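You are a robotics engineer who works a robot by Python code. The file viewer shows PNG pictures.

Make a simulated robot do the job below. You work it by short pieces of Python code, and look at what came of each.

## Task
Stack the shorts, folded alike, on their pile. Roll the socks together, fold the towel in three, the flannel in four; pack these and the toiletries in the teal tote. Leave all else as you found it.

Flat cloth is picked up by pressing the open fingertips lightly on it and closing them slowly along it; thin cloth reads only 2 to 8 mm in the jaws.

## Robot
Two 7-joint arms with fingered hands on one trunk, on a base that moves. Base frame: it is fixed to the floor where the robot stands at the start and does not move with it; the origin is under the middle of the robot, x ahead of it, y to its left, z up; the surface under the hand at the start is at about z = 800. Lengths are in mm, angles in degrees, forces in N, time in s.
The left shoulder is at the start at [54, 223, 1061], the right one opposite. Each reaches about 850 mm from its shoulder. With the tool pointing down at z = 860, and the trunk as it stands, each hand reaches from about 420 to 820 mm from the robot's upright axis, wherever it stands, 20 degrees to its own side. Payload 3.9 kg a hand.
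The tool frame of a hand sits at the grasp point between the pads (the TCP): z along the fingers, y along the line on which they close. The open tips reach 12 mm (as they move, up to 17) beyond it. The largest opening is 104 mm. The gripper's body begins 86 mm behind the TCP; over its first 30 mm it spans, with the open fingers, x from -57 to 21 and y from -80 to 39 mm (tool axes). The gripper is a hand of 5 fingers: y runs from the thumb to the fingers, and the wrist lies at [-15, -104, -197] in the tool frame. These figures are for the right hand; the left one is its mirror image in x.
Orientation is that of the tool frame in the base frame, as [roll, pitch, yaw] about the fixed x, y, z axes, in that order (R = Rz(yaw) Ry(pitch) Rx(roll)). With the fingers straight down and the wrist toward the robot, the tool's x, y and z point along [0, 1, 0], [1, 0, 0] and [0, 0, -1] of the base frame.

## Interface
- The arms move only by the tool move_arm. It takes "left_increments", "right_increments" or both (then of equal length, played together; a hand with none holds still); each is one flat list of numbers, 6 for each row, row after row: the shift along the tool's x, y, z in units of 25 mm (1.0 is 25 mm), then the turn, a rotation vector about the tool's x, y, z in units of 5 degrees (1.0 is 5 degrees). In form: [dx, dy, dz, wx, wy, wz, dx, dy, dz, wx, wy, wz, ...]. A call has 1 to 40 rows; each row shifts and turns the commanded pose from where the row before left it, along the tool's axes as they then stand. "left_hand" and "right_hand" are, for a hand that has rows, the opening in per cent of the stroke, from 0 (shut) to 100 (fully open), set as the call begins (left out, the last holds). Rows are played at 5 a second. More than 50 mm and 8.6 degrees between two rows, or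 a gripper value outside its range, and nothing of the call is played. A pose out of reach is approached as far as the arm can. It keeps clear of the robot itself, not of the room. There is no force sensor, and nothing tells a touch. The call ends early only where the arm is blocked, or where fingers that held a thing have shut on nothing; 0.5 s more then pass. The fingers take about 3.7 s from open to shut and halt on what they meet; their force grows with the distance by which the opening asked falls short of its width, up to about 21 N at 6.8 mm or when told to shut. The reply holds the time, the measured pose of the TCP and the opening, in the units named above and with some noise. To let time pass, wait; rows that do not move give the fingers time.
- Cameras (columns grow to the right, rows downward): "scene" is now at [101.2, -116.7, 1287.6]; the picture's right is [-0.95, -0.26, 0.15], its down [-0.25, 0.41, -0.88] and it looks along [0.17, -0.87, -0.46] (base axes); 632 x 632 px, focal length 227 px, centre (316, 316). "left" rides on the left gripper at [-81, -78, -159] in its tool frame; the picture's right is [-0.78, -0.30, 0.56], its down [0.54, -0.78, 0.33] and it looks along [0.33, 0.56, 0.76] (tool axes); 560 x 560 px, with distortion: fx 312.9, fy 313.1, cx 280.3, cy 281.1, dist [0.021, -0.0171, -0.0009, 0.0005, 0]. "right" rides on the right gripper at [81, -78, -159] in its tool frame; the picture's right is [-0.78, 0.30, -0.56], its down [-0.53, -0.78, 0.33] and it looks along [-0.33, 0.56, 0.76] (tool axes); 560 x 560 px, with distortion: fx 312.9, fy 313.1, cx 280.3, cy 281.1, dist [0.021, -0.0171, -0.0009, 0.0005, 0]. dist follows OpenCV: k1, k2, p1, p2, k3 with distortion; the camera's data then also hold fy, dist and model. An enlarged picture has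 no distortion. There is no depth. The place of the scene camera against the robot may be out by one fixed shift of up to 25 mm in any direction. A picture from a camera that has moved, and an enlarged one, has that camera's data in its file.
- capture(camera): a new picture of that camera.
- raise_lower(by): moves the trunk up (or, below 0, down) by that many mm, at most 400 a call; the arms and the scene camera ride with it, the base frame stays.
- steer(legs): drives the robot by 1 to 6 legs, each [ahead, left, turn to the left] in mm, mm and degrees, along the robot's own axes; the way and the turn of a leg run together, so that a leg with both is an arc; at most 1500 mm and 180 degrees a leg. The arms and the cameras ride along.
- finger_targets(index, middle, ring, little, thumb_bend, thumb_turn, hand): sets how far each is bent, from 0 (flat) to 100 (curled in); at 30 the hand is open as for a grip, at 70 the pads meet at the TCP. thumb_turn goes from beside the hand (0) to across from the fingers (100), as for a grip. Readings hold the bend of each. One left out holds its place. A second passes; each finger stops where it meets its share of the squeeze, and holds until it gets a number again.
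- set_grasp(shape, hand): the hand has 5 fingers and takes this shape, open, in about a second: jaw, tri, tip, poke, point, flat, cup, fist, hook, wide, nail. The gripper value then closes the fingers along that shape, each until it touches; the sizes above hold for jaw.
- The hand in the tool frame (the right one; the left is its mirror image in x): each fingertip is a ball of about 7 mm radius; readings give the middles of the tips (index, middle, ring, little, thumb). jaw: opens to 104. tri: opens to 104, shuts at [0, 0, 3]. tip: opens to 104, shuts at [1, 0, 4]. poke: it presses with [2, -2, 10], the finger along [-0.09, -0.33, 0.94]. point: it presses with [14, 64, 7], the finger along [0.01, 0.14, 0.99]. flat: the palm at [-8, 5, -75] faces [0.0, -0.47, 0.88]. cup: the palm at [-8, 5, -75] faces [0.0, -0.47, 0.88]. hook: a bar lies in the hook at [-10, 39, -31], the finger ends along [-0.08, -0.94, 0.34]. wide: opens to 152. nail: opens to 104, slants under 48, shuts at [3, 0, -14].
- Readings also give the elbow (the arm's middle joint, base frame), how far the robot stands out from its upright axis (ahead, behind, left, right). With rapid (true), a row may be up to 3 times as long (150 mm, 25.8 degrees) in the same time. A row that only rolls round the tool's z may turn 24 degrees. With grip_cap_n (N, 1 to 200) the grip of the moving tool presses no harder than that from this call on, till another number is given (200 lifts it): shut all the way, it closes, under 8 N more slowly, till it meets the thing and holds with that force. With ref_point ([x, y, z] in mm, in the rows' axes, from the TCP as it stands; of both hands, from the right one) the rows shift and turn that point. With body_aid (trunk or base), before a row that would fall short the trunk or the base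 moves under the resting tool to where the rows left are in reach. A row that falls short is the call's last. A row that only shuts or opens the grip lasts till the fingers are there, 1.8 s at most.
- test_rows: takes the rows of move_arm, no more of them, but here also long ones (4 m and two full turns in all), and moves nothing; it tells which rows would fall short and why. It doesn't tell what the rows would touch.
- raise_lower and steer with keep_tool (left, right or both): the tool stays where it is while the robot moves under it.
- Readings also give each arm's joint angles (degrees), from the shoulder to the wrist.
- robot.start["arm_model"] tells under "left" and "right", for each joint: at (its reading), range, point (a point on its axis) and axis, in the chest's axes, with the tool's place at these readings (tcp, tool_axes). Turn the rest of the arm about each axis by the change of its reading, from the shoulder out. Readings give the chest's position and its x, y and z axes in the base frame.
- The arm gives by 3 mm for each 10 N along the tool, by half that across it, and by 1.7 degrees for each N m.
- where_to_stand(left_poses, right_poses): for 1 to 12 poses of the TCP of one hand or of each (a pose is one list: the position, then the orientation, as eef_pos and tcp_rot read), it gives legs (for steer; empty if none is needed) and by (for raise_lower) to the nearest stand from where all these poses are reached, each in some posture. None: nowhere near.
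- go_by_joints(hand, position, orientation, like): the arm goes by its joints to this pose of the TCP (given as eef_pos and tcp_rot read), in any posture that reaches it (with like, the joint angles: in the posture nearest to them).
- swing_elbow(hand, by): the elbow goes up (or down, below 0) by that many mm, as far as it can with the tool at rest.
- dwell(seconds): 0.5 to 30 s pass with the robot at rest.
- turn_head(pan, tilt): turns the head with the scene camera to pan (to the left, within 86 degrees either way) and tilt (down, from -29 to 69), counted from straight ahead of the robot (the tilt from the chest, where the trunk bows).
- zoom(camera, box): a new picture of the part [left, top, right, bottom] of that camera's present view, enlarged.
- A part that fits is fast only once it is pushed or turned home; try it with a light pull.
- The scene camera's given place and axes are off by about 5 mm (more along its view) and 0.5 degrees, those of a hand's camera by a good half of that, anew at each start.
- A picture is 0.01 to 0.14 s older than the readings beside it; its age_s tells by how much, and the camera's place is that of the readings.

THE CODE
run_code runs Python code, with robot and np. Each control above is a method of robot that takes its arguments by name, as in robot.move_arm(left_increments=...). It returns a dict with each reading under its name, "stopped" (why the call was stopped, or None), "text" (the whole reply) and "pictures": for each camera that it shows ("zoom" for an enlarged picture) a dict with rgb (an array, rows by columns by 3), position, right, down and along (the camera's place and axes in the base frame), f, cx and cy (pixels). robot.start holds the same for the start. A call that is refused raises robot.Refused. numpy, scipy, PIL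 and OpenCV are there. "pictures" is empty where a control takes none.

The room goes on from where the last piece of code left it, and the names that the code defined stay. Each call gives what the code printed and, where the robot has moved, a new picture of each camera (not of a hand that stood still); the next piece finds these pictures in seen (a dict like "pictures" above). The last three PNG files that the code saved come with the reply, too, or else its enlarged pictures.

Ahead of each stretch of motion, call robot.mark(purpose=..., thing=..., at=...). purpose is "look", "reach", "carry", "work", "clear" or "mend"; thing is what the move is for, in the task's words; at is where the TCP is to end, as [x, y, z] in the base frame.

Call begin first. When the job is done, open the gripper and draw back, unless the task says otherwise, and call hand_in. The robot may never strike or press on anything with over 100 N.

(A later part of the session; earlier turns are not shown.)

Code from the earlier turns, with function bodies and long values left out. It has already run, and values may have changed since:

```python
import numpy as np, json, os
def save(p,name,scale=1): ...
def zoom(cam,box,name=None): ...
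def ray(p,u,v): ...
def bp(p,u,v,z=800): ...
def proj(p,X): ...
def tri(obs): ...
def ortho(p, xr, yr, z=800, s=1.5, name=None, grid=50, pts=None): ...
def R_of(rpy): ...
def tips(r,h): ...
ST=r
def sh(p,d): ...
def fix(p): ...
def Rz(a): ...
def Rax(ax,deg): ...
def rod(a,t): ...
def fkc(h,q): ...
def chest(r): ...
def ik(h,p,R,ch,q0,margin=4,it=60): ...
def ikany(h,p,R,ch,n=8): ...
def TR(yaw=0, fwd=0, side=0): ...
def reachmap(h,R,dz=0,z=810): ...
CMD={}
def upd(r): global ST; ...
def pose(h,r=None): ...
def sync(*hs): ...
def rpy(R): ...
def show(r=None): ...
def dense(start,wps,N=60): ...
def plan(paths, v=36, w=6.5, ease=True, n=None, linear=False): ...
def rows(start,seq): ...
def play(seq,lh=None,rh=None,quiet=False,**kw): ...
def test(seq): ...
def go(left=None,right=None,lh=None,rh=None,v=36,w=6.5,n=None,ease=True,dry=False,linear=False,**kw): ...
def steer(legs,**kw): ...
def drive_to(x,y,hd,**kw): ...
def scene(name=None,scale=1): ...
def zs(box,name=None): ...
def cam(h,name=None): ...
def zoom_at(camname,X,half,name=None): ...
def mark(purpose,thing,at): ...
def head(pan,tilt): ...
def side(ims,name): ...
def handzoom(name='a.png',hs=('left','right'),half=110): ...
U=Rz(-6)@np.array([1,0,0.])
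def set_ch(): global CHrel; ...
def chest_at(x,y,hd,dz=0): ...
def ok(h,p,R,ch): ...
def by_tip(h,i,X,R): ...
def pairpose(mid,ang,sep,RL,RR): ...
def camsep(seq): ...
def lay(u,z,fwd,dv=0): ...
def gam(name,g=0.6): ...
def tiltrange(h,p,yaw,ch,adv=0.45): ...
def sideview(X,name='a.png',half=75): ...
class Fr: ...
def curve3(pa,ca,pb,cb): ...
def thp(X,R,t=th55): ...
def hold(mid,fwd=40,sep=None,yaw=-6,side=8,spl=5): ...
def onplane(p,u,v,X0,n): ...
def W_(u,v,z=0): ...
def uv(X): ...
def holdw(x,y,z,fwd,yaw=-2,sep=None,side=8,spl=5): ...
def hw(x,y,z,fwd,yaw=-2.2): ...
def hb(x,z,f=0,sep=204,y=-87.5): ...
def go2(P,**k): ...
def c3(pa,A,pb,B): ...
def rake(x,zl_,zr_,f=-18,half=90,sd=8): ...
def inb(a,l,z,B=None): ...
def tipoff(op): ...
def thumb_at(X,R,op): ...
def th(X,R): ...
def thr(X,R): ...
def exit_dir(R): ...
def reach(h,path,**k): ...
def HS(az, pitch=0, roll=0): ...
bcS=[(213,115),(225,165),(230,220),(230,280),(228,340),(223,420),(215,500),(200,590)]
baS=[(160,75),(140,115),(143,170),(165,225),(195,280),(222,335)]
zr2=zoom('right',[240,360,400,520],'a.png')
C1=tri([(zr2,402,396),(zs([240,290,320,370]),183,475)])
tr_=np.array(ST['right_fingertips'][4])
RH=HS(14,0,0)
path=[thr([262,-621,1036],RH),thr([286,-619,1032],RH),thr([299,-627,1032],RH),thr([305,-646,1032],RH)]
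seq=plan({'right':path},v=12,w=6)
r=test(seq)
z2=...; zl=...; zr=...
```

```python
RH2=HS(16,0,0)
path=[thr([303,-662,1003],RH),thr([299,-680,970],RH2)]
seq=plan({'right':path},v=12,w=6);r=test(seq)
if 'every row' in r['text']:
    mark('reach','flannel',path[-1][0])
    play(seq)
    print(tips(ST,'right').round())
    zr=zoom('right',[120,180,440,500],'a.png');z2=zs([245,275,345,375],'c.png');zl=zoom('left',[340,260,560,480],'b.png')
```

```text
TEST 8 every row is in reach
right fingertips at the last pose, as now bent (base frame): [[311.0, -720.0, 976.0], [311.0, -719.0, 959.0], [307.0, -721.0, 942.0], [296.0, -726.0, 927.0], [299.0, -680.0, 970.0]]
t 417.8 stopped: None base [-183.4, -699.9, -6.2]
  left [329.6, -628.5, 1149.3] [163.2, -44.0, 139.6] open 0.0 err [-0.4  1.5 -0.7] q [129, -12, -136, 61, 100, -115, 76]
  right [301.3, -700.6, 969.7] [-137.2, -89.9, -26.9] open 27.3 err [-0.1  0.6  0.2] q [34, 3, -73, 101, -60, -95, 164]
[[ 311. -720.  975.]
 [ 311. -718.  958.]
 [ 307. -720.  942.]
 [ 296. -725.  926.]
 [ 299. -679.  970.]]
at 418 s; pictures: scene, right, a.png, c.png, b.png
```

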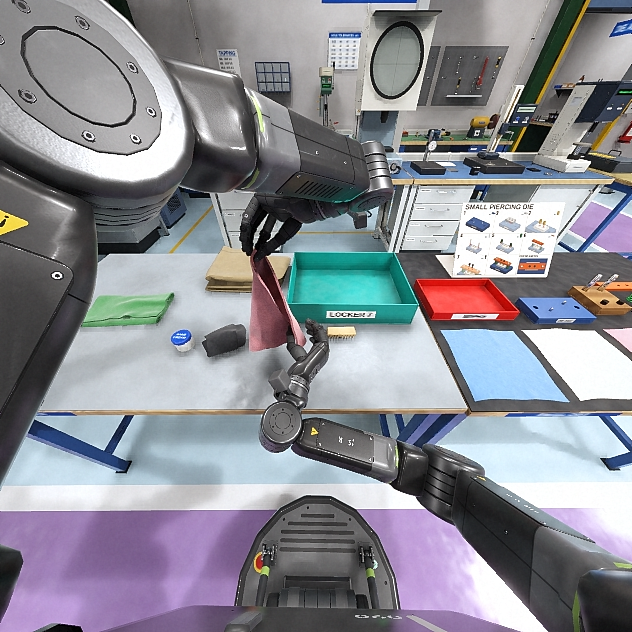

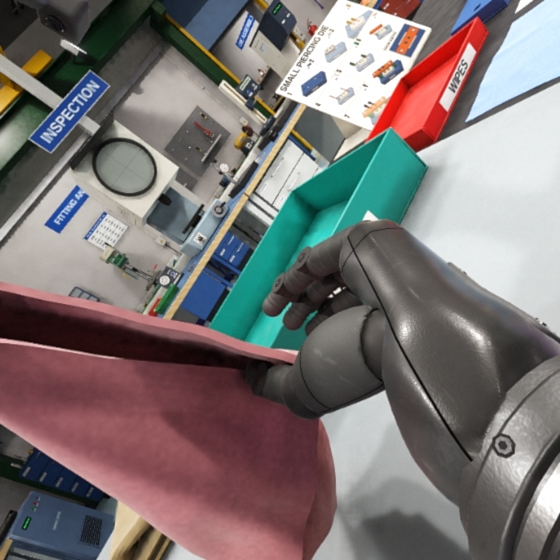

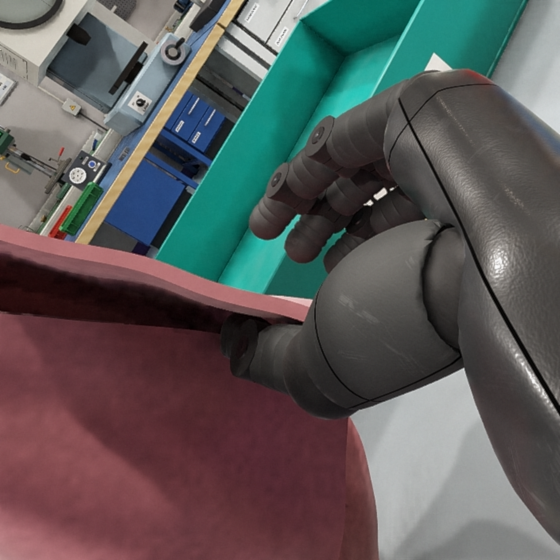

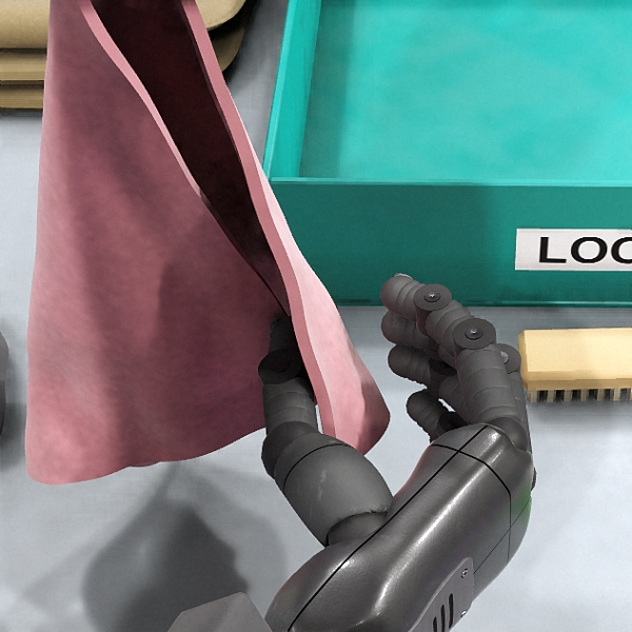

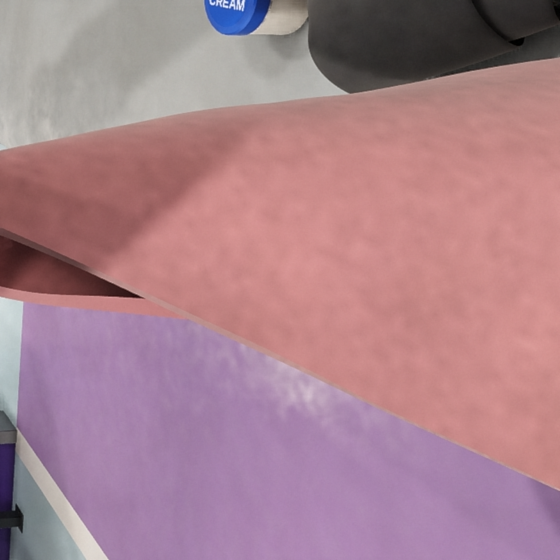

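```python
eS=[(190,0),(225,100),(260,200),(290,290),(305,350),(322,400),(330,435)]
for X,e in curve3(zl,[(150,300),(250,345),(350,392),(450,440),(555,488)],z2,eS): print('BC',X,e)
for X,e in curve3(zr,[(100,250),(180,283),(240,300),(300,312)],z2,eS): print('BC r',X,e)
pl=cam('left','b.png')
for t in [(330,435),(360,460),(390,420)]:
    o,d=ray(z2,*t);d=d/np.linalg.norm(d);print(t,[(o+d*s).round() for s in (540,570,600,630,660)])
```

```text
BC [ 314.1 -663.4 1093. ] [0.3 0.3]
BC [ 305.3 -668.5 1072.7] [0. 0.]
BC [ 296.5 -673.6 1053.1] [0. 0.]
BC [ 287.7 -678.5 1034. ] [0.2 0.2]
BC [ 278.8 -683.3 1013.7] [0.1 0.1]
BC r [ 284.3 -680.  1028.6] [0.1 0.1]
BC r [ 287.7 -683.1 1003. ] [0.1 0.1]
BC r [ 275.6 -686.2  988.5] [0.1 0.1]
BC r [ 264.7 -690.4  975.1] [0. 0.]
(330, 435) [array([ 278., -692.,  937.]), array([ 296., -692.,  913.]), array([ 315., -691.,  890.]), array([ 334., -691.,  867.]), array([ 353., -690.,  843.])]
(360, 460) [array([ 270., -703.,  930.]), array([ 288., -703.,  907.]), array([ 306., -703.,  883.]), array([ 325., -703.,  859.]), array([ 343., -703.,  835.])]
(390, 420) [array([ 280., -715.,  939.]), array([ 299., -716.,  916.]), array([ 318., -717.,  893.]), array([ 337., -717.,  869.]), array([ 356., -718.,  846.])]
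at 418 s; pictures: b.png
```

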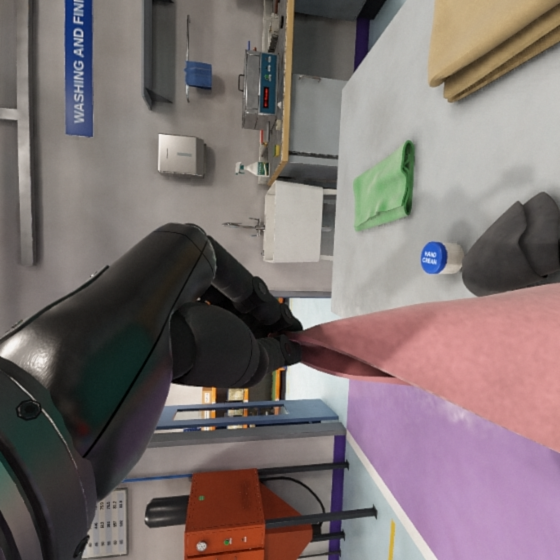

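```python
RH3=HS(20,14,0)
path=[thr([275,-684,950],RH3)]
seq=plan({'right':path},v=10,w=5);r=test(seq)
if 'every row' in r['text']:
    mark('reach','flannel',path[-1][0])
    play(seq)
    print(tips(ST,'right').round())
    zr=zoom('right',[170,240,390,460],'a.png');z2=zs([265,325,335,395],'c.png')
```

```text
TEST 5 every row is in reach
right fingertips at the last pose, as now bent (base frame): [[291.0, -722.0, 956.0], [287.0, -723.0, 939.0], [280.0, -726.0, 924.0], [266.0, -734.0, 912.0], [274.0, -684.0, 950.0]]
t 419.2 stopped: None base [-183.4, -699.9, -6.2]
  left [329.9, -628.6, 1149.2] [163.2, -44.0, 139.6] open 0.0 err [-0.1  1.4 -0.8] q [129, -12, -136, 61, 100, -115, 75]
  right [278.7, -704.6, 950.8] [180.0, -76.1, 20.0] open 27.3 err [-0.2  0.3  0.4] q [31, 5, -71, 110, -50, -97, 150]
[[ 291. -723.  955.]
 [ 287. -722.  938.]
 [ 280. -726.  924.]
 [ 266. -732.  912.]
 [ 275. -684.  950.]]
at 420 s; pictures: scene, right, a.png, c.png
```

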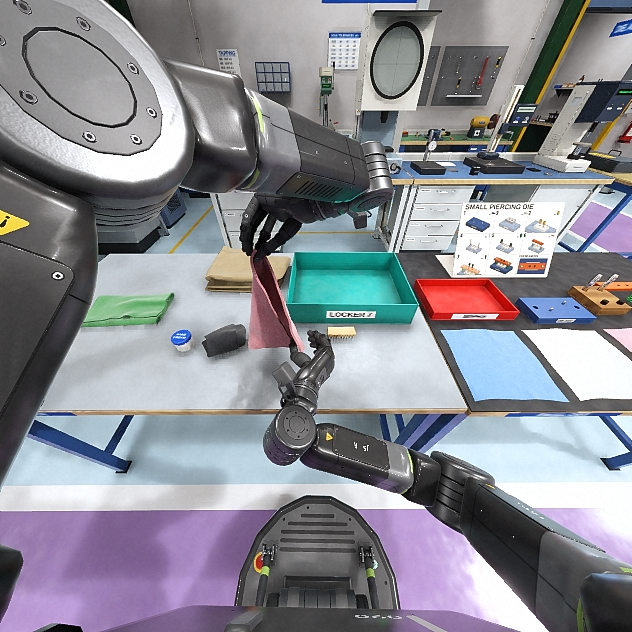

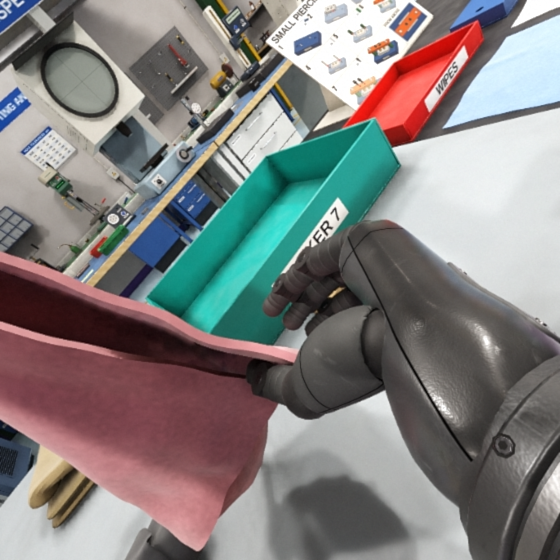

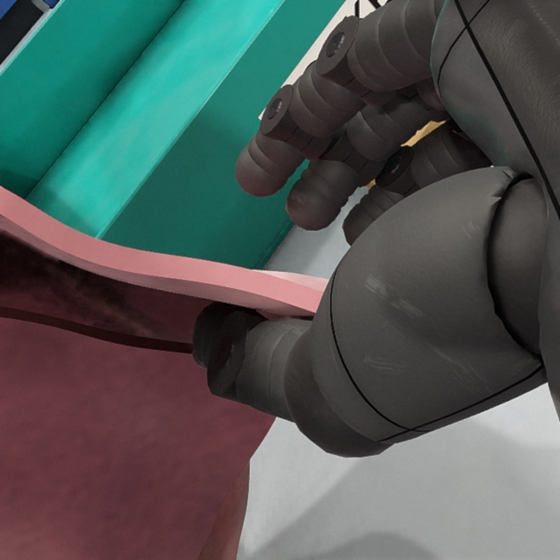

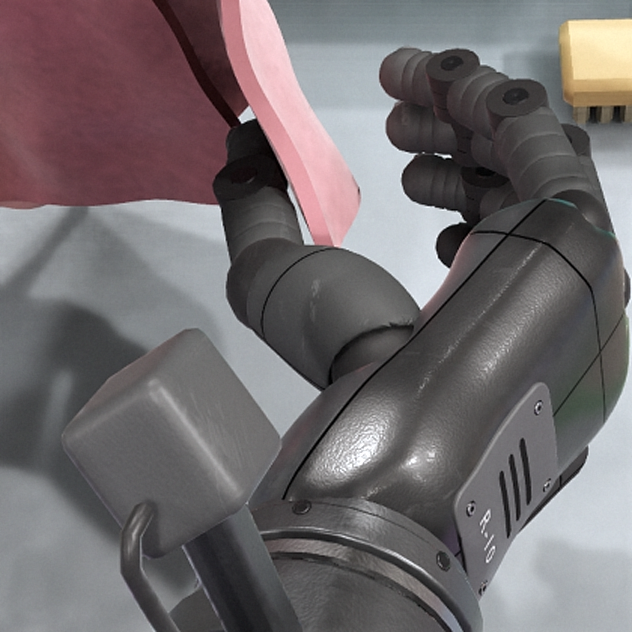

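```python
eS=[(225,0),(235,70),(265,130),(295,190),(315,243)]
for X,e in curve3(zr,[(100,255),(170,272),(230,283),(280,293),(320,303)],z2,eS): print('BC',X,e)
o,d=ray(z2,328,275);d=d/np.linalg.norm(d);Bp=CMD['left'][0]
for s in (500,515,530,545): X=o+d*s;print(X.round(),np.linalg.norm(X-Bp).round())
```

```text
BC [ 260.6 -681.7  997.9] [0. 0.]
BC [ 254.7 -686.1  986.9] [0. 0.]
BC [ 246.9 -690.3  979.6] [0.1 0.1]
BC [ 241.9 -693.7  972.4] [0. 0.]
BC [ 235.9 -695.9  968.1] [0. 0.]
[ 232. -700.  952.] 231.0
[ 241. -700.  940.] 239.0
[ 250. -700.  928.] 246.0
[ 258. -700.  916.] 255.0
at 420 s; pictures: none, as the robot has not moved
```

```python
RH4=HS(24,22,0)
path=[thr([255,-686,961],RH4)]
seq=plan({'right':path},v=14,w=6,ease=False);r=test(seq)
if 'every row' in r['text']:
    mark('reach','flannel',path[-1][0])
    play(seq)
    print(tips(ST,'right').round())
    zr=zoom('right',[170,240,390,460],'a.png');z2=zs([265,325,335,395],'c.png')
```

```text
TEST 2 every row is in reach
right fingertips at the last pose, as now bent (base frame): [[274.0, -723.0, 966.0], [268.0, -724.0, 951.0], [259.0, -729.0, 936.0], [245.0, -738.0, 927.0], [254.0, -686.0, 961.0]]
t 420.4 stopped: None base [-183.4, -699.9, -6.2]
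  left [329.7, -628.8, 1149.3] [163.2, -44.0, 139.6] open 0.0 err [-0.3  1.2 -0.7] q [129, -12, -136, 61, 100, -115, 75]
  right [259.9, -706.2, 962.1] [179.5, -68.1, 24.5] open 27.3 err [-0.5  0.4  0.3] q [33, 6, -70, 118, -42, -102, 139]
[[ 274. -723.  966.]
 [ 268. -724.  950.]
 [ 259. -729.  936.]
 [ 245. -737.  926.]
 [ 254. -686.  961.]]
at 422 s; pictures: scene, right, a.png, c.png
```

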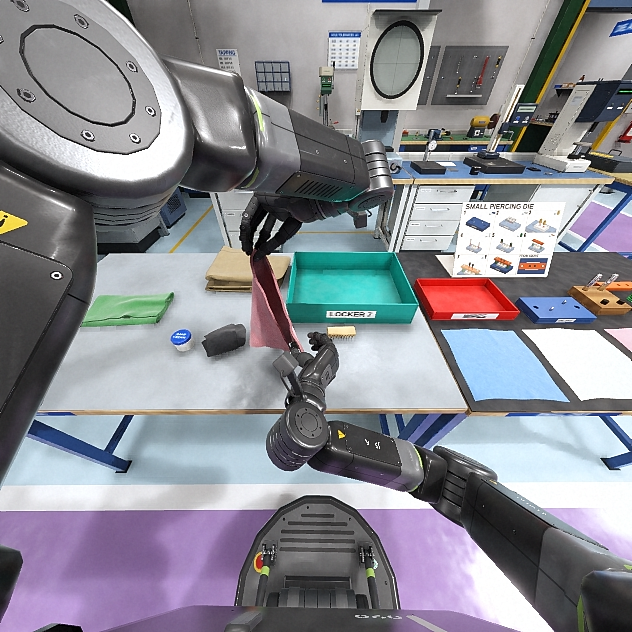

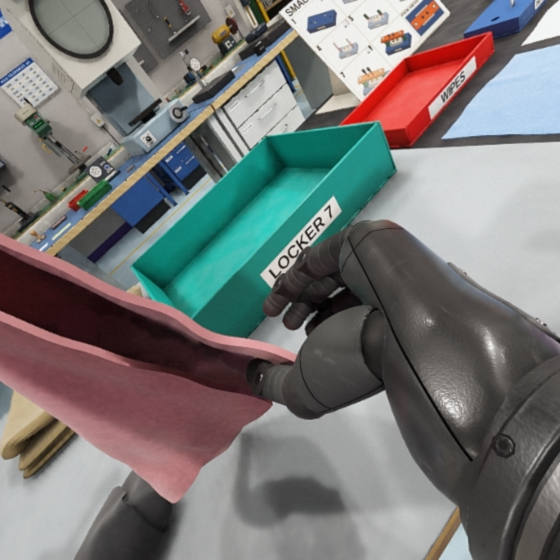

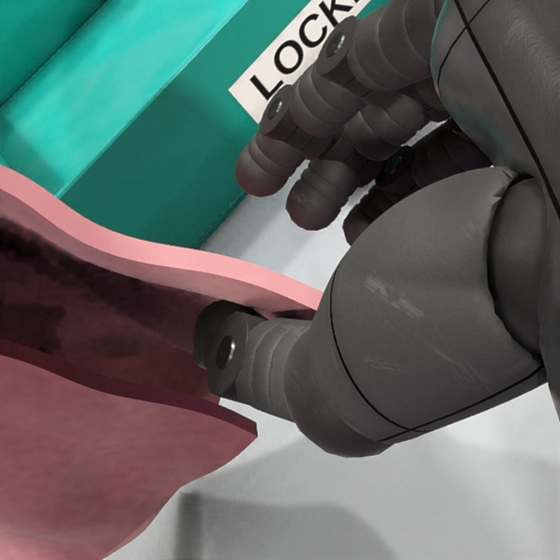

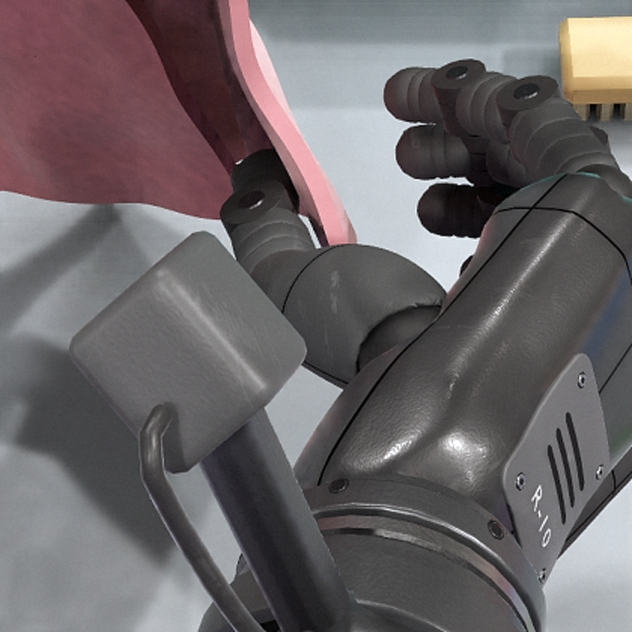

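```python
p,R=CMD['right']
mark('work','flannel',p+R@[0,-10,0])
go(right=[(p+R@[0,-10,0],R)],rh=0,n=6)
zr=zoom('right',[170,240,390,460],'a.png');z2=zs([265,325,335,395],'c.png')
def fl(x,y,z,f,sep=212,dz=0,yaw=-6,side=7,spl=6):
    (pl_,Rl),(pr_,Rr_)=hold([x,y,z],f,sep,yaw,side,spl);return (pl_,Rl),(pr_+Rr_@[0,0,dz],Rr_)
F1=fl(310,-725,1125,12,205,20)
L=[(np.array([330,-625,1150.]),TR(18,12,22)),(np.array([325,-622,1140.]),TR(0,12,3)),F1[0]]
Rr=[(np.array([268,-740,985.]),TR(-30,50,62)),(np.array([290,-795,1045.]),TR(-8,25,35)),F1[1]]
seq=plan({'left':L,'right':Rr},v=22,w=6);r=test(seq);print(camsep(seq))
print(np.array([np.linalg.norm(a[0]-b[0]) for a,b in zip(seq['left'],seq['right'])]).round())
print(np.array([b[1][:,2] for b in seq['right']]).round(2)[::3])
```

```text
t 425.6 stopped: None base [-183.4, -699.9, -6.2]
  left [329.8, -628.7, 1149.1] [163.2, -44.0, 139.6] open 0.0 err [-0.2  1.3 -0.9] q [129, -12, -136, 61, 100, -115, 75]
  right [256.5, -697.0, 962.1] [179.7, -68.1, 24.3] open 0.0 err [0.2 0.4 0.3] q [32, 4, -71, 117, -43, -103, 139]
TEST 22 every row is in reach
left fingertips at the last pose, as now bent (base frame): [[323.0, -630.0, 1121.0], [326.0, -613.0, 1120.0], [326.0, -596.0, 1120.0], [329.0, -581.0, 1131.0], [314.0, -621.0, 1119.0]]
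right fingertips at the last pose, as now bent (base frame): [[308.0, -820.0, 1104.0], [309.0, -837.0, 1101.0], [303.0, -852.0, 1102.0], [304.0, -868.0, 1113.0], [297.0, -828.0, 1101.0]]
[302. 306. 309. 311. 312. 312. 311. 310. 308. 307. 300. 272. 241. 209.
 181. 158. 143. 129. 119. 111. 107. 106.]
[213. 213. 213. 213. 213. 212. 212. 211. 211. 211. 210. 209. 206. 203.
 202. 201. 200. 200. 200. 201. 203. 203.]
[[ 0.8  0.4 -0.4]
 [ 0.8  0.4 -0.3]
 [ 0.8  0.5 -0.3]
 [ 0.8  0.6 -0.3]
 [ 0.7  0.6 -0.5]
 [ 0.4  0.5 -0.7]
 [ 0.3  0.3 -0.9]
 [ 0.2  0.1 -1. ]]
at 426 s; pictures: scene, right, a.png, c.png
```

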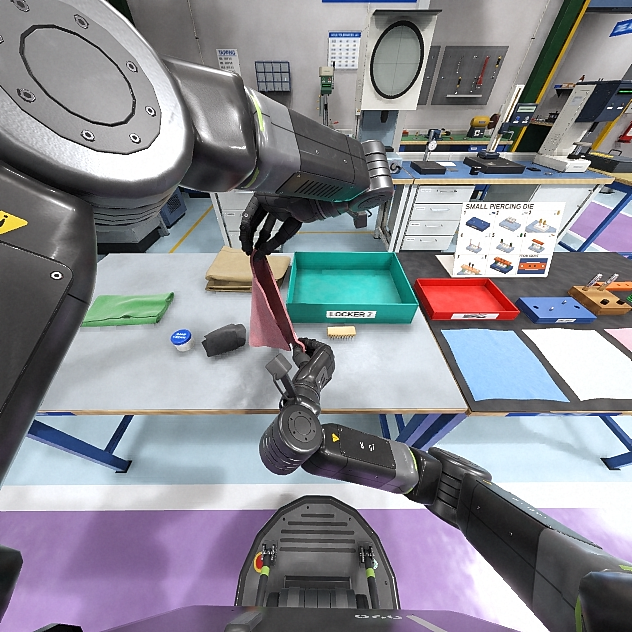

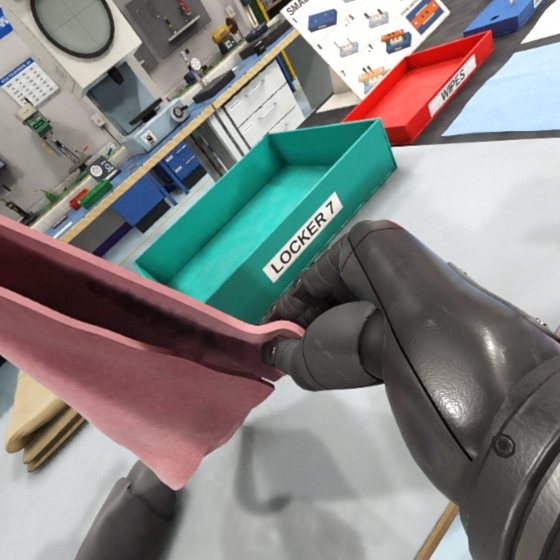

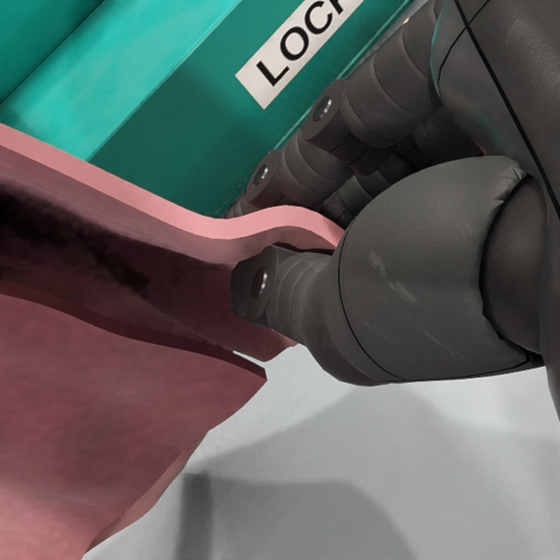

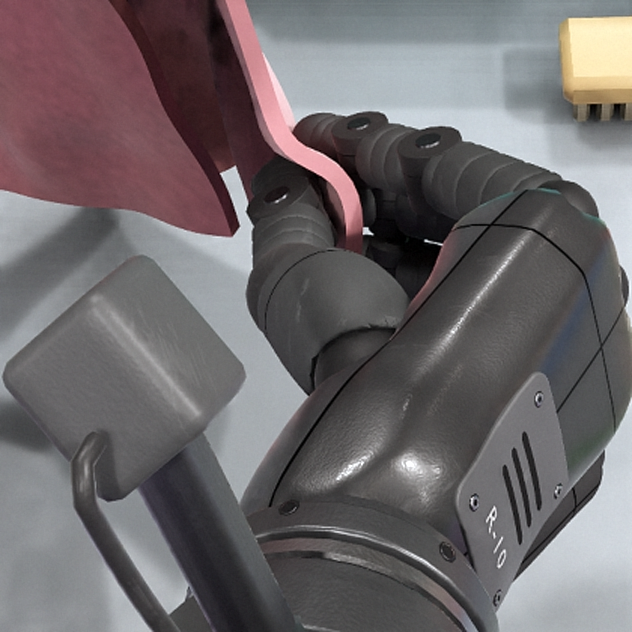

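```python
F1=fl(300,-725,1100,10,208,12)
L=[(np.array([330,-625,1148.]),TR(18,12,22)),(np.array([322,-622,1128.]),TR(0,12,3)),F1[0]]
Rr=[(np.array([268,-740,983.]),TR(-30,50,62)),(np.array([285,-798,1033.]),TR(-8,25,35)),F1[1]]
seq=plan({'left':L,'right':Rr},v=22,w=6);r=test(seq);print(camsep(seq))
print(np.array([np.linalg.norm(a[0]-b[0]) for a,b in zip(seq['left'],seq['right'])]).round())
if 'every row' in r['text']:
    mark('work','flannel',[300,-725,1100])
    play(seq)
    z2=zs([225,235,415,425],'c.png')
```

```text
TEST 23 every row is in reach
left fingertips at the last pose, as now bent (base frame): [[313.0, -629.0, 1096.0], [316.0, -611.0, 1095.0], [316.0, -594.0, 1095.0], [320.0, -579.0, 1106.0], [304.0, -619.0, 1094.0]]
right fingertips at the last pose, as now bent (base frame): [[296.0, -822.0, 1086.0], [296.0, -840.0, 1083.0], [291.0, -854.0, 1084.0], [292.0, -871.0, 1096.0], [285.0, -830.0, 1084.0]]
[302. 306. 309. 311. 312. 312. 311. 310. 309. 307. 306. 285. 256. 226.
 197. 173. 155. 141. 129. 119. 112. 109. 108.]
[213. 213. 213. 213. 212. 212. 211. 211. 211. 211. 210. 210. 208. 206.
 205. 204. 203. 203. 203. 204. 205. 206. 207.]
t 431.5 stopped: None base [-183.4, -699.9, -6.2]
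  left [310.8, -621.6, 1099.0] [169.8, 6.6, 76.9] open 0.0 err [-0.1 -0.  -1. ] q [131, 46, -116, 121, 69, -57, 80]
  right [291.5, -826.5, 1089.1] [169.8, -7.1, 91.2] open 0.0 err [0.3 0.5 0.8] q [106, 41, -88, 119, 61, -75, 78]
at 432 s; pictures: scene, right, left, c.png
```

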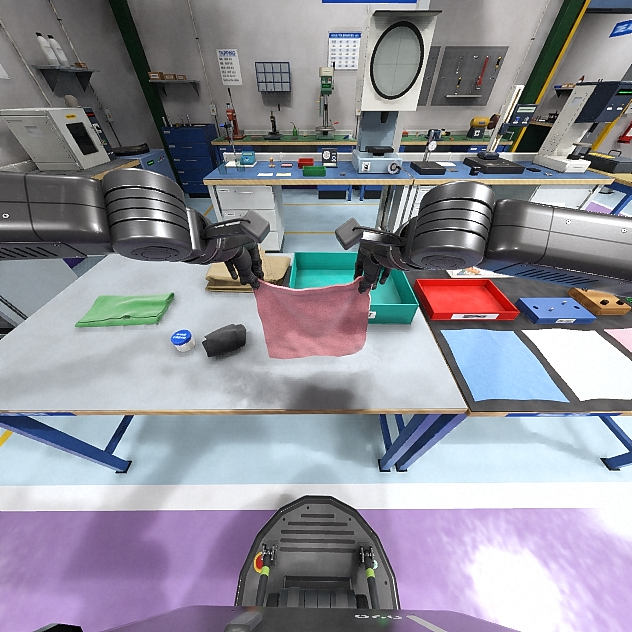

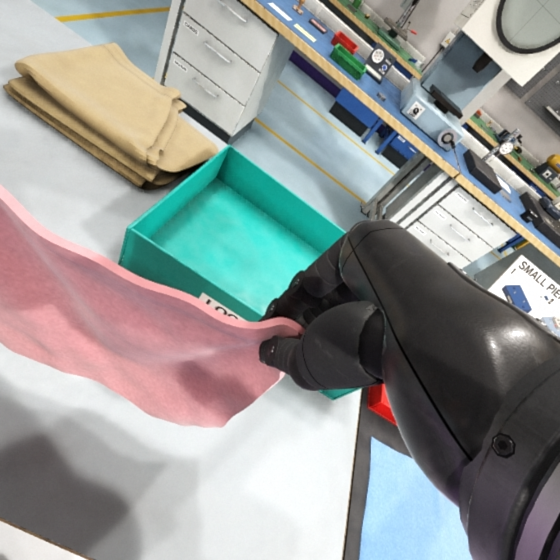

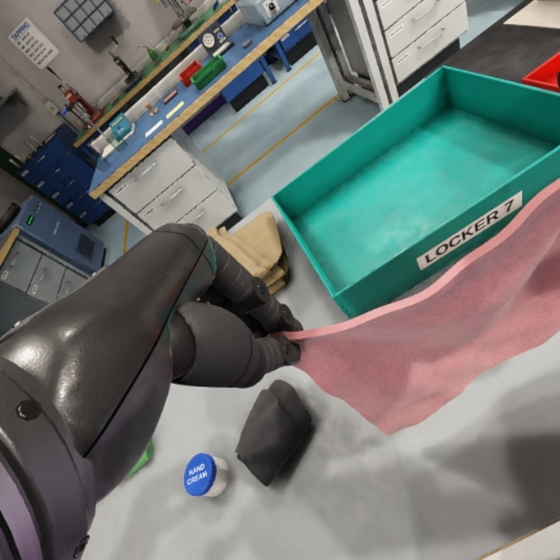

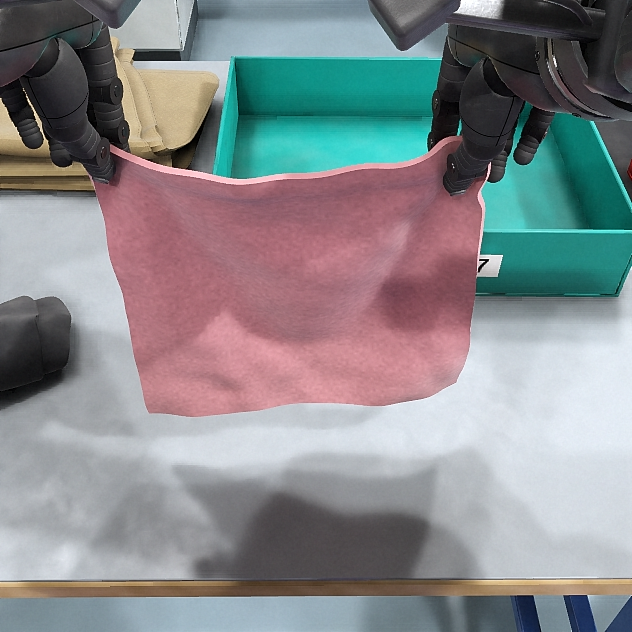

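```python
pl=cam('left');pr=cam('right')
print('BL',tri([(z2,148,411),(pl,388,434)]));print('BR',tri([(z2,457,382),(pr,222,427)]))
bS=[(148,411),(195,416),(250,411),(310,403),(385,405),(425,397),(457,382)]
for X,e in curve3(pl,[(430,417),(470,378),(520,350),(555,328)],z2,bS): print('bot',X,e)
for X,e in curve3(pr,[(5,345),(60,371),(115,392),(165,422)],z2,bS): print('bot r',X,e)
tS=[(112,148),(160,167),(235,182),(300,175),(400,163),(430,153),(450,139)]
for X,e in curve3(pl,[(330,330),(380,312),(425,297),(460,262),(510,225),(550,188)],z2,tS): print('top',X,e)
zl=zoom('left',[230,290,350,410],'a.png');zr=zoom('right',[210,280,350,420],'b.png');z3=zs([345,265,395,315],'c.png')
```

```text
BL (array([ 305. , -613.3,  850.4]), array([0.5, 0.5]))
BR (array([ 308.8, -877.1,  848.4]), array([7.2, 7.2]))
bot [ 293.7 -661.5  854. ] [0.5 0.5]
bot [ 306.5 -724.7  838. ] [0.2 0.2]
bot [ 299.8 -784.2  841. ] [0.1 0.1]
bot [ 296.4 -824.4  844.8] [0.2 0.2]
bot r [ 298.6 -639.9  850.6] [0.3 0.3]
bot r [ 295.5 -697.7  851.8] [0.5 0.5]
bot r [ 298.9 -754.9  847.8] [0.5 0.5]
bot r [ 287.9 -817.9  856.1] [0. 0.]
top [ 291.4 -648.6 1104.9] [0.1 0.1]
top [ 286.4 -676.  1097.2] [0.2 0.2]
top [ 278.  -698.  1096.2] [0.1 0.1]
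top [ 282.9 -723.8 1094.1] [0.4 0.4]
top [ 281.4 -753.2 1096.7] [0.1 0.1]
top [ 285.2 -781.3 1095.5] [0.3 0.3]
at 433 s; pictures: a.png, b.png, c.png
```

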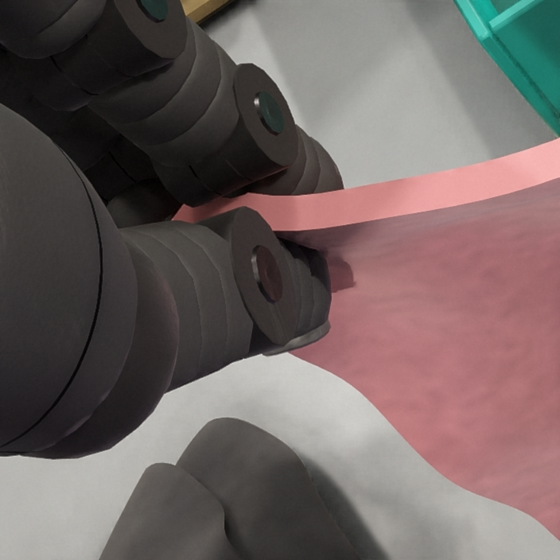

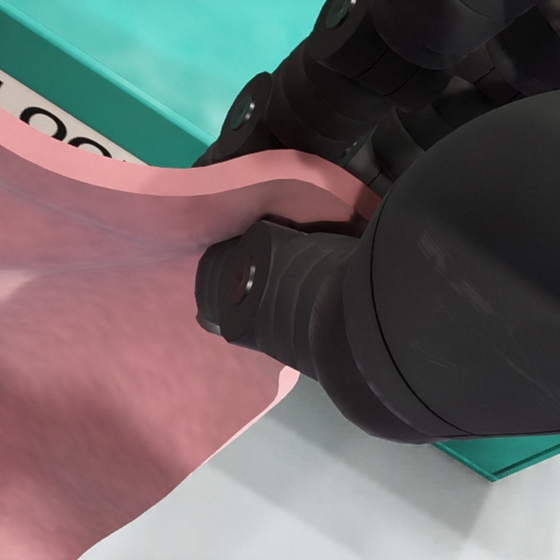

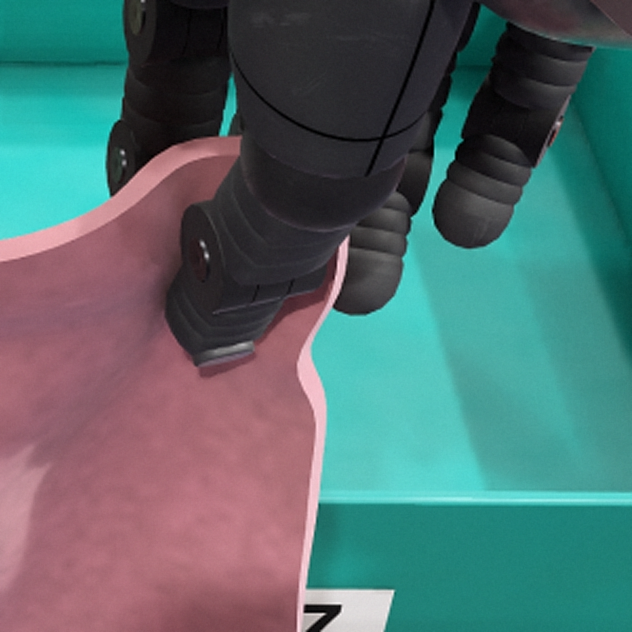

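```python
def fq(x,z,f,sep=214,dz=12):
    y=-705+(x-300)*np.tan(np.radians(-6));return fl(x,y,z,f,sep,dz)
P=[fq(345,1085,14),fq(376,1062,16),fq(336,1046,12),fq(284,1006,6),fq(238,945,-2)]
seq=plan({'left':[p[0] for p in P],'right':[p[1] for p in P]},v=22,w=5)
r=test(seq);print(camsep(seq))
if 'every row' in r['text']:
    mark('work','flannel',[238,-698,945])
    play(seq)
    z2=zs([245,305,385,445],'c.png')
    zr=zoom('right',[0,60,330,390],'a.png');zl=zoom('left',[230,60,560,390],'b.png')
```

```text
TEST 15 every row is in reach
left fingertips at the last pose, as now bent (base frame): [[250.0, -598.0, 941.0], [254.0, -581.0, 939.0], [253.0, -564.0, 940.0], [260.0, -550.0, 951.0], [242.0, -590.0, 940.0]]
right fingertips at the last pose, as now bent (base frame): [[231.0, -798.0, 930.0], [230.0, -816.0, 927.0], [226.0, -831.0, 929.0], [229.0, -847.0, 940.0], [220.0, -806.0, 930.0]]
[109. 113. 115. 116. 117. 116. 115. 114. 113. 112. 111. 110. 108. 107.
 107.]
t 436.8 stopped: None base [-183.4, -699.9, -6.2]
  left [248.5, -591.2, 944.5] [-178.2, 6.7, 78.1] open 0.0 err [-0.7  0.9 -0.5] q [117, 50, -125, 130, 55, -55, 89]
  right [227.0, -802.6, 933.6] [-177.9, -7.1, 89.4] open 0.0 err [0.6 0.8 0.5] q [92, 38, -98, 125, 50, -74, 91]
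at 437 s; pictures: scene, right, left, c.png, a.png, b.png
```

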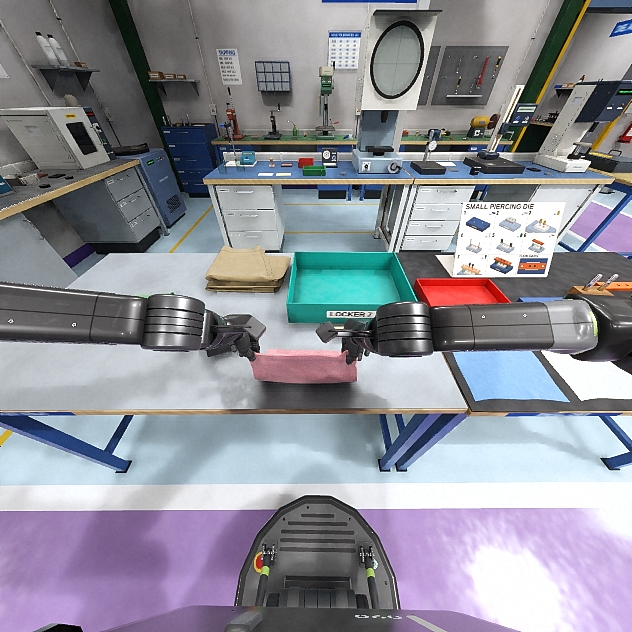

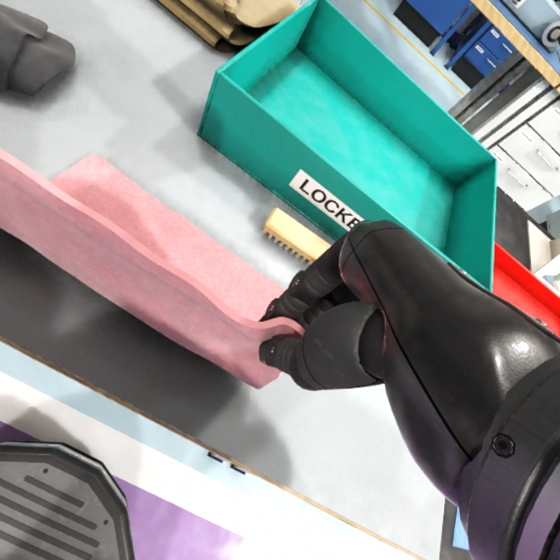

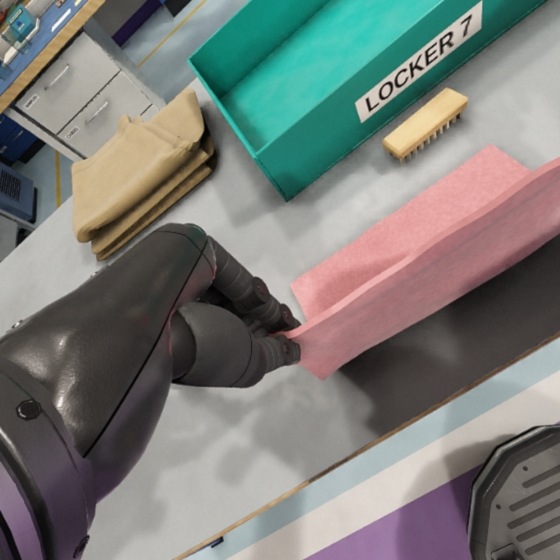

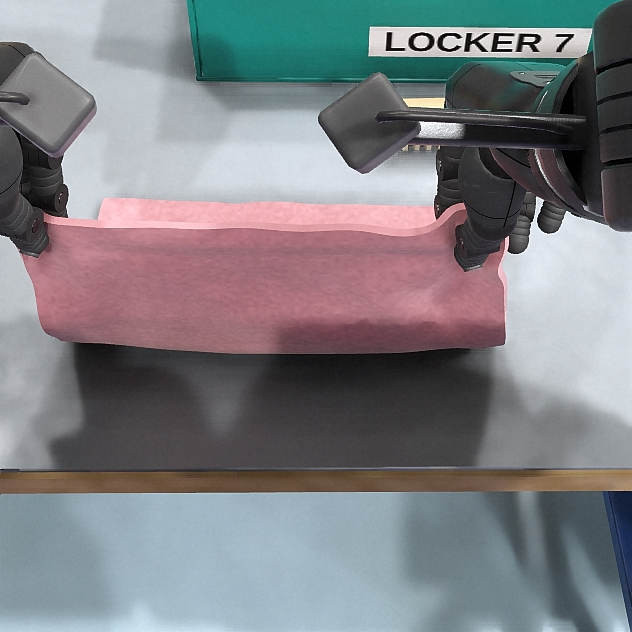

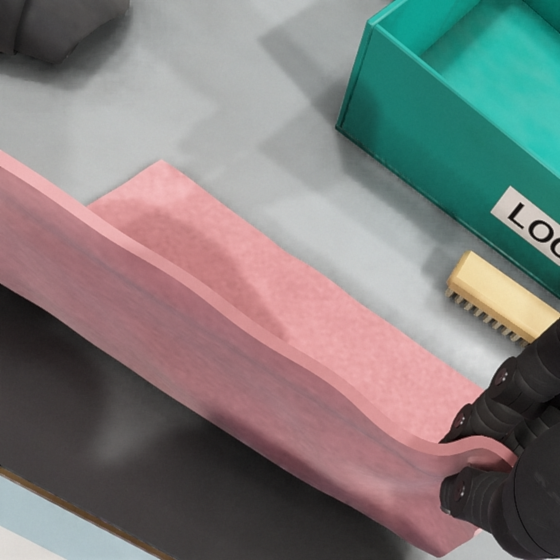

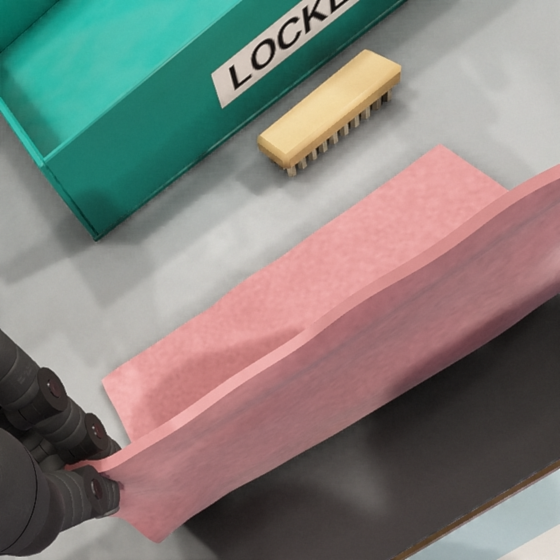

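```python
FL=tri([(zr,163,160),(zl,101,381)]);print(FL,bp(z2,103,198,805))
FR=bp(zl,442,144,805);print(FR,np.linalg.norm(FR-FL[0]))
print('side L',bp(zr,88,205,805),'side R',bp(zl,508,190,805))
# held edge relative to each TCP
tS=[(47,214),(70,222),(130,223),(300,229),(410,231),(440,216),(462,204)]
pL,RL=pose('left');pR,RR=pose('right')
for X,e in curve3(zl,[(80,463),(110,460),(150,436),(250,370)],z2,tS): print('L',X,e,(X-pL)@RL)
for X,e in curve3(zr,[(300,355),(400,428),(440,446),(470,437),(500,443)],z2,tS): print('R',X,e,(X-pR)@RR)
for t in [(22,253),(35,285),(45,330)]: X=onplane(z2,*t,pL,U);print('Lside',X,(X-pL)@RL)
for t in [(508,240),(500,268),(506,290),(505,340)]: X=onplane(z2,*t,pR,U);print('Rside',X,(X-pR)@RR)
```

```text
(array([ 368.7, -596. ,  804.7]), array([0.6, 0.6])) [ 372.8 -599.9  805. ]
[ 338.4 -850.7  805. ] 256.53053255387715
side L [ 317.  -586.8  805. ] side R [ 289.  -843.9  805. ]
L [ 244.7 -598.5  961.1] [3.5 3.5] [ -9.8  -2.7 -15.5]
L [ 234.4 -606.3  971.7] [0. 0.] [-20.7 -11.5 -24.6]
L [ 237.8 -618.8  959.8] [0. 0.] [-30.8  -5.1 -11.6]
L [ 237.  -656.8  952.9] [0.4 0.4] [-67.1   2.3  -0.6]
R [ 230.4 -732.3  947.2] [0. 0.] [71.5  2.5 -4.9]
R [ 222.9 -770.4  950.6] [0.2 0.2] [ 34.   -4.9 -12.7]
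R [ 218.1 -780.9  963.3] [0.2 0.2] [ 25.1 -10.1 -26.4]
R [ 232.2 -793.4  949.7] [0.1 0.1] [ 11.2   4.6 -15. ]
R [ 230.4 -800.1  958.8] [0.9 0.9] [  5.6   2.5 -24.8]
Lside [ 249.4 -582.2  923.3] [11.4 -0.3 20.1]
Lside [ 249.4 -583.   894.2] [14.   0.7 49. ]
Lside [ 249.7 -579.8  849.2] [22.4  1.8 93.3]
Rside [ 224.7 -824.2  932.3] [-21.7  -2.1  -1.3]
Rside [ 224.8 -823.3  907.7] [-23.8  -1.1  23.2]
Rside [ 224.2 -829.   887. ] [-32.   -0.9  43. ]
Rside [ 223.6 -834.9  835.7] [-44.2   0.4  93.2]
at 437 s; pictures: none, as the robot has not moved
```

```python
FLp=np.array([369.,-596.5,0]);FRp=np.array([338.5,-851,0]);ya=-6.8
u_=Rz(ya)@np.array([1.,0,0]);v_=Rz(ya)@np.array([0,1.,0])
def ff(back,z,f,inl=12,inr=23):
    Rl=TR(ya-5,f,-7);Rr_=TR(ya+5,f,7)
    a=FLp-back*u_-inl*v_+[0,0,z]
    b=FRp-back*u_+inr*v_+[0,0,z]
    return (a,Rl),(b,Rr_)
def ff2(back,z,f,db,dzr,**k):
    l,r=ff(back,z,f,**k);return l,(r[0]-db*u_+[0,0,dzr],r[1])
P=[ff2(105,925,-12,4,-10,inl=14,inr=25),ff2(55,888,-22,8,-7),ff2(21,833,-28,11,-1)]
seq=plan({'left':[p[0] for p in P],'right':[p[1] for p in P]},v=18,w=5)
r=test(seq);print(camsep(seq))
if 'every row' in r['text']:
    mark('work','flannel',(P[-1][0][0]+P[-1][1][0])/2)
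    play(seq)
    z2=zs([245,305,385,445],'c.png')
    zr=zoom('right',[0,60,330,390],'a.png');zl=zoom('left',[230,60,560,390],'b.png')
```

```text
TEST 11 every row is in reach
left fingertips at the last pose, as now bent (base frame): [[346.0, -612.0, 828.0], [349.0, -594.0, 826.0], [349.0, -578.0, 829.0], [360.0, -564.0, 838.0], [339.0, -603.0, 832.0]]
right fingertips at the last pose, as now bent (base frame): [[312.0, -819.0, 828.0], [310.0, -837.0, 825.0], [306.0, -852.0, 829.0], [313.0, -868.0, 837.0], [303.0, -826.0, 832.0]]
[106. 105. 104. 104. 103. 102. 102. 101. 100.  99.  99.]
t 439.8 stopped: None base [-183.4, -699.9, -6.2]
  left [346.1, -606.7, 832.8] [-151.8, 6.2, 81.4] open 0.0 err [-0.6 -0.8 -0.2] q [98, 29, -121, 80, 98, -53, 46]
  right [309.3, -822.2, 832.5] [-151.9, -6.3, 85.0] open 0.0 err [-0.1  2.2  0.5] q [84, 26, -98, 81, 80, -67, 57]
at 440 s; pictures: scene, right, left, c.png, a.png, b.png
```

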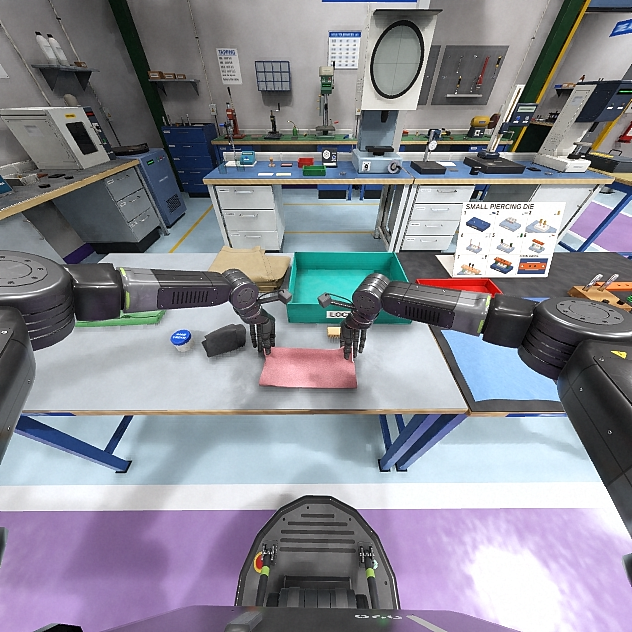

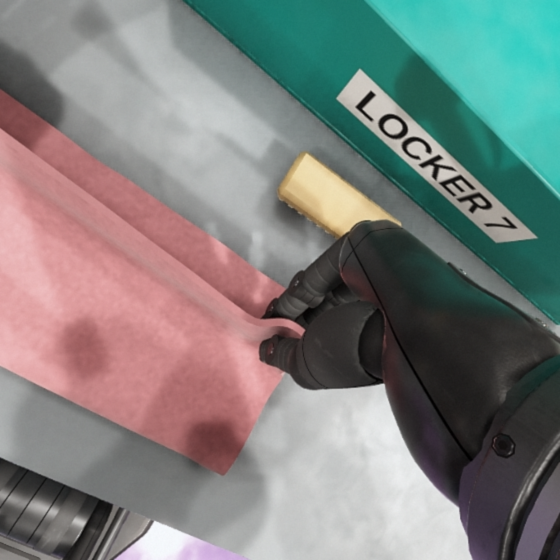

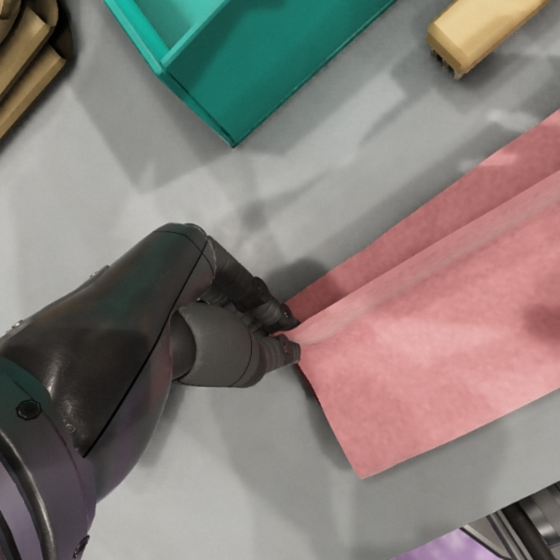

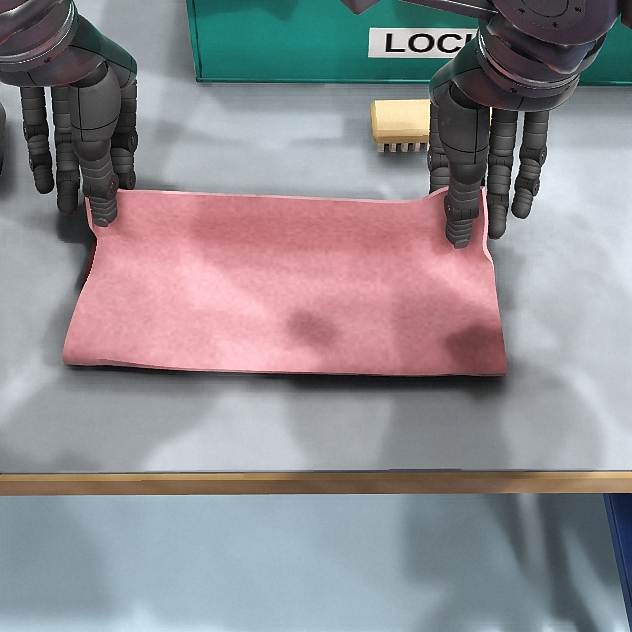

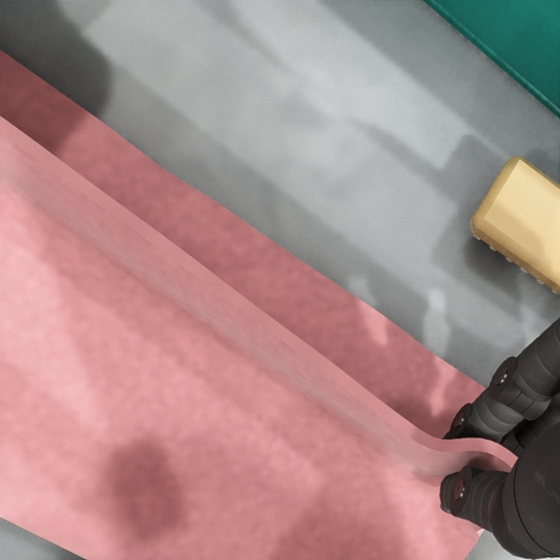

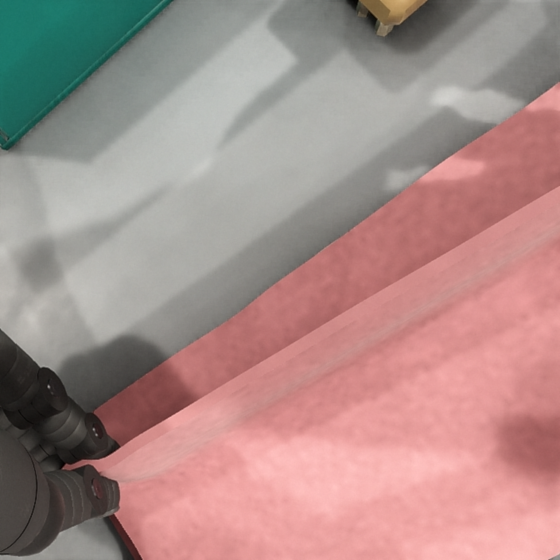

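```python
pl=cam('left');pr=cam('right')
for q,t in [(zl,(95,411)),(zl,(300,266)),(zl,(555,87)),(zr,(5,55)),(zr,(250,228)),(zr,(485,393))]:
    X=bp(q,*t,805);print('far',X,round((X-FLp)@u_,1))
for q,t in [(pl,(361,479)),(pl,(470,442)),(pr,(224,476)),(pr,(100,415))]:
    X=bp(q,*t,812);print('fold',X,round((X-FLp)@u_,1))
print(tri([(pl,361,479),(z2,65,362)]),tri([(pr,224,476),(z2,507,374)]))
print(tri([(zl,300,336),(z2,200,193)]),tri([(zr,250,290),(z2,370,200)]))
```

```text
far [ 364.9 -616.4  805. ] -1.7
far [ 354.5 -712.2  805. ] -0.7
far [ 343.8 -807.5  805. ] -0.1
far [ 363.4 -621.9  805. ] -2.6
far [ 352.6 -712.8  805. ] -2.5
far [ 340.  -822.5  805. ] -2.0
fold [ 247.8 -580.9  812. ] -122.2
fold [ 231.3 -648.6  812. ] -130.6
fold [ 213.5 -839.6  812. ] -125.6
fold [ 222.8 -752.9  812. ] -126.7
(array([ 249.6, -584. ,  816.1]), array([1.3, 1.3])) (array([ 215.1, -837.6,  815. ]), array([0.9, 0.9]))
(array([ 334.6, -678.3,  856.2]), array([10.7, 10.7])) (array([ 320.6, -752.3,  863.3]), array([19.9, 19.9]))
at 440 s; pictures: none, as the robot has not moved
```

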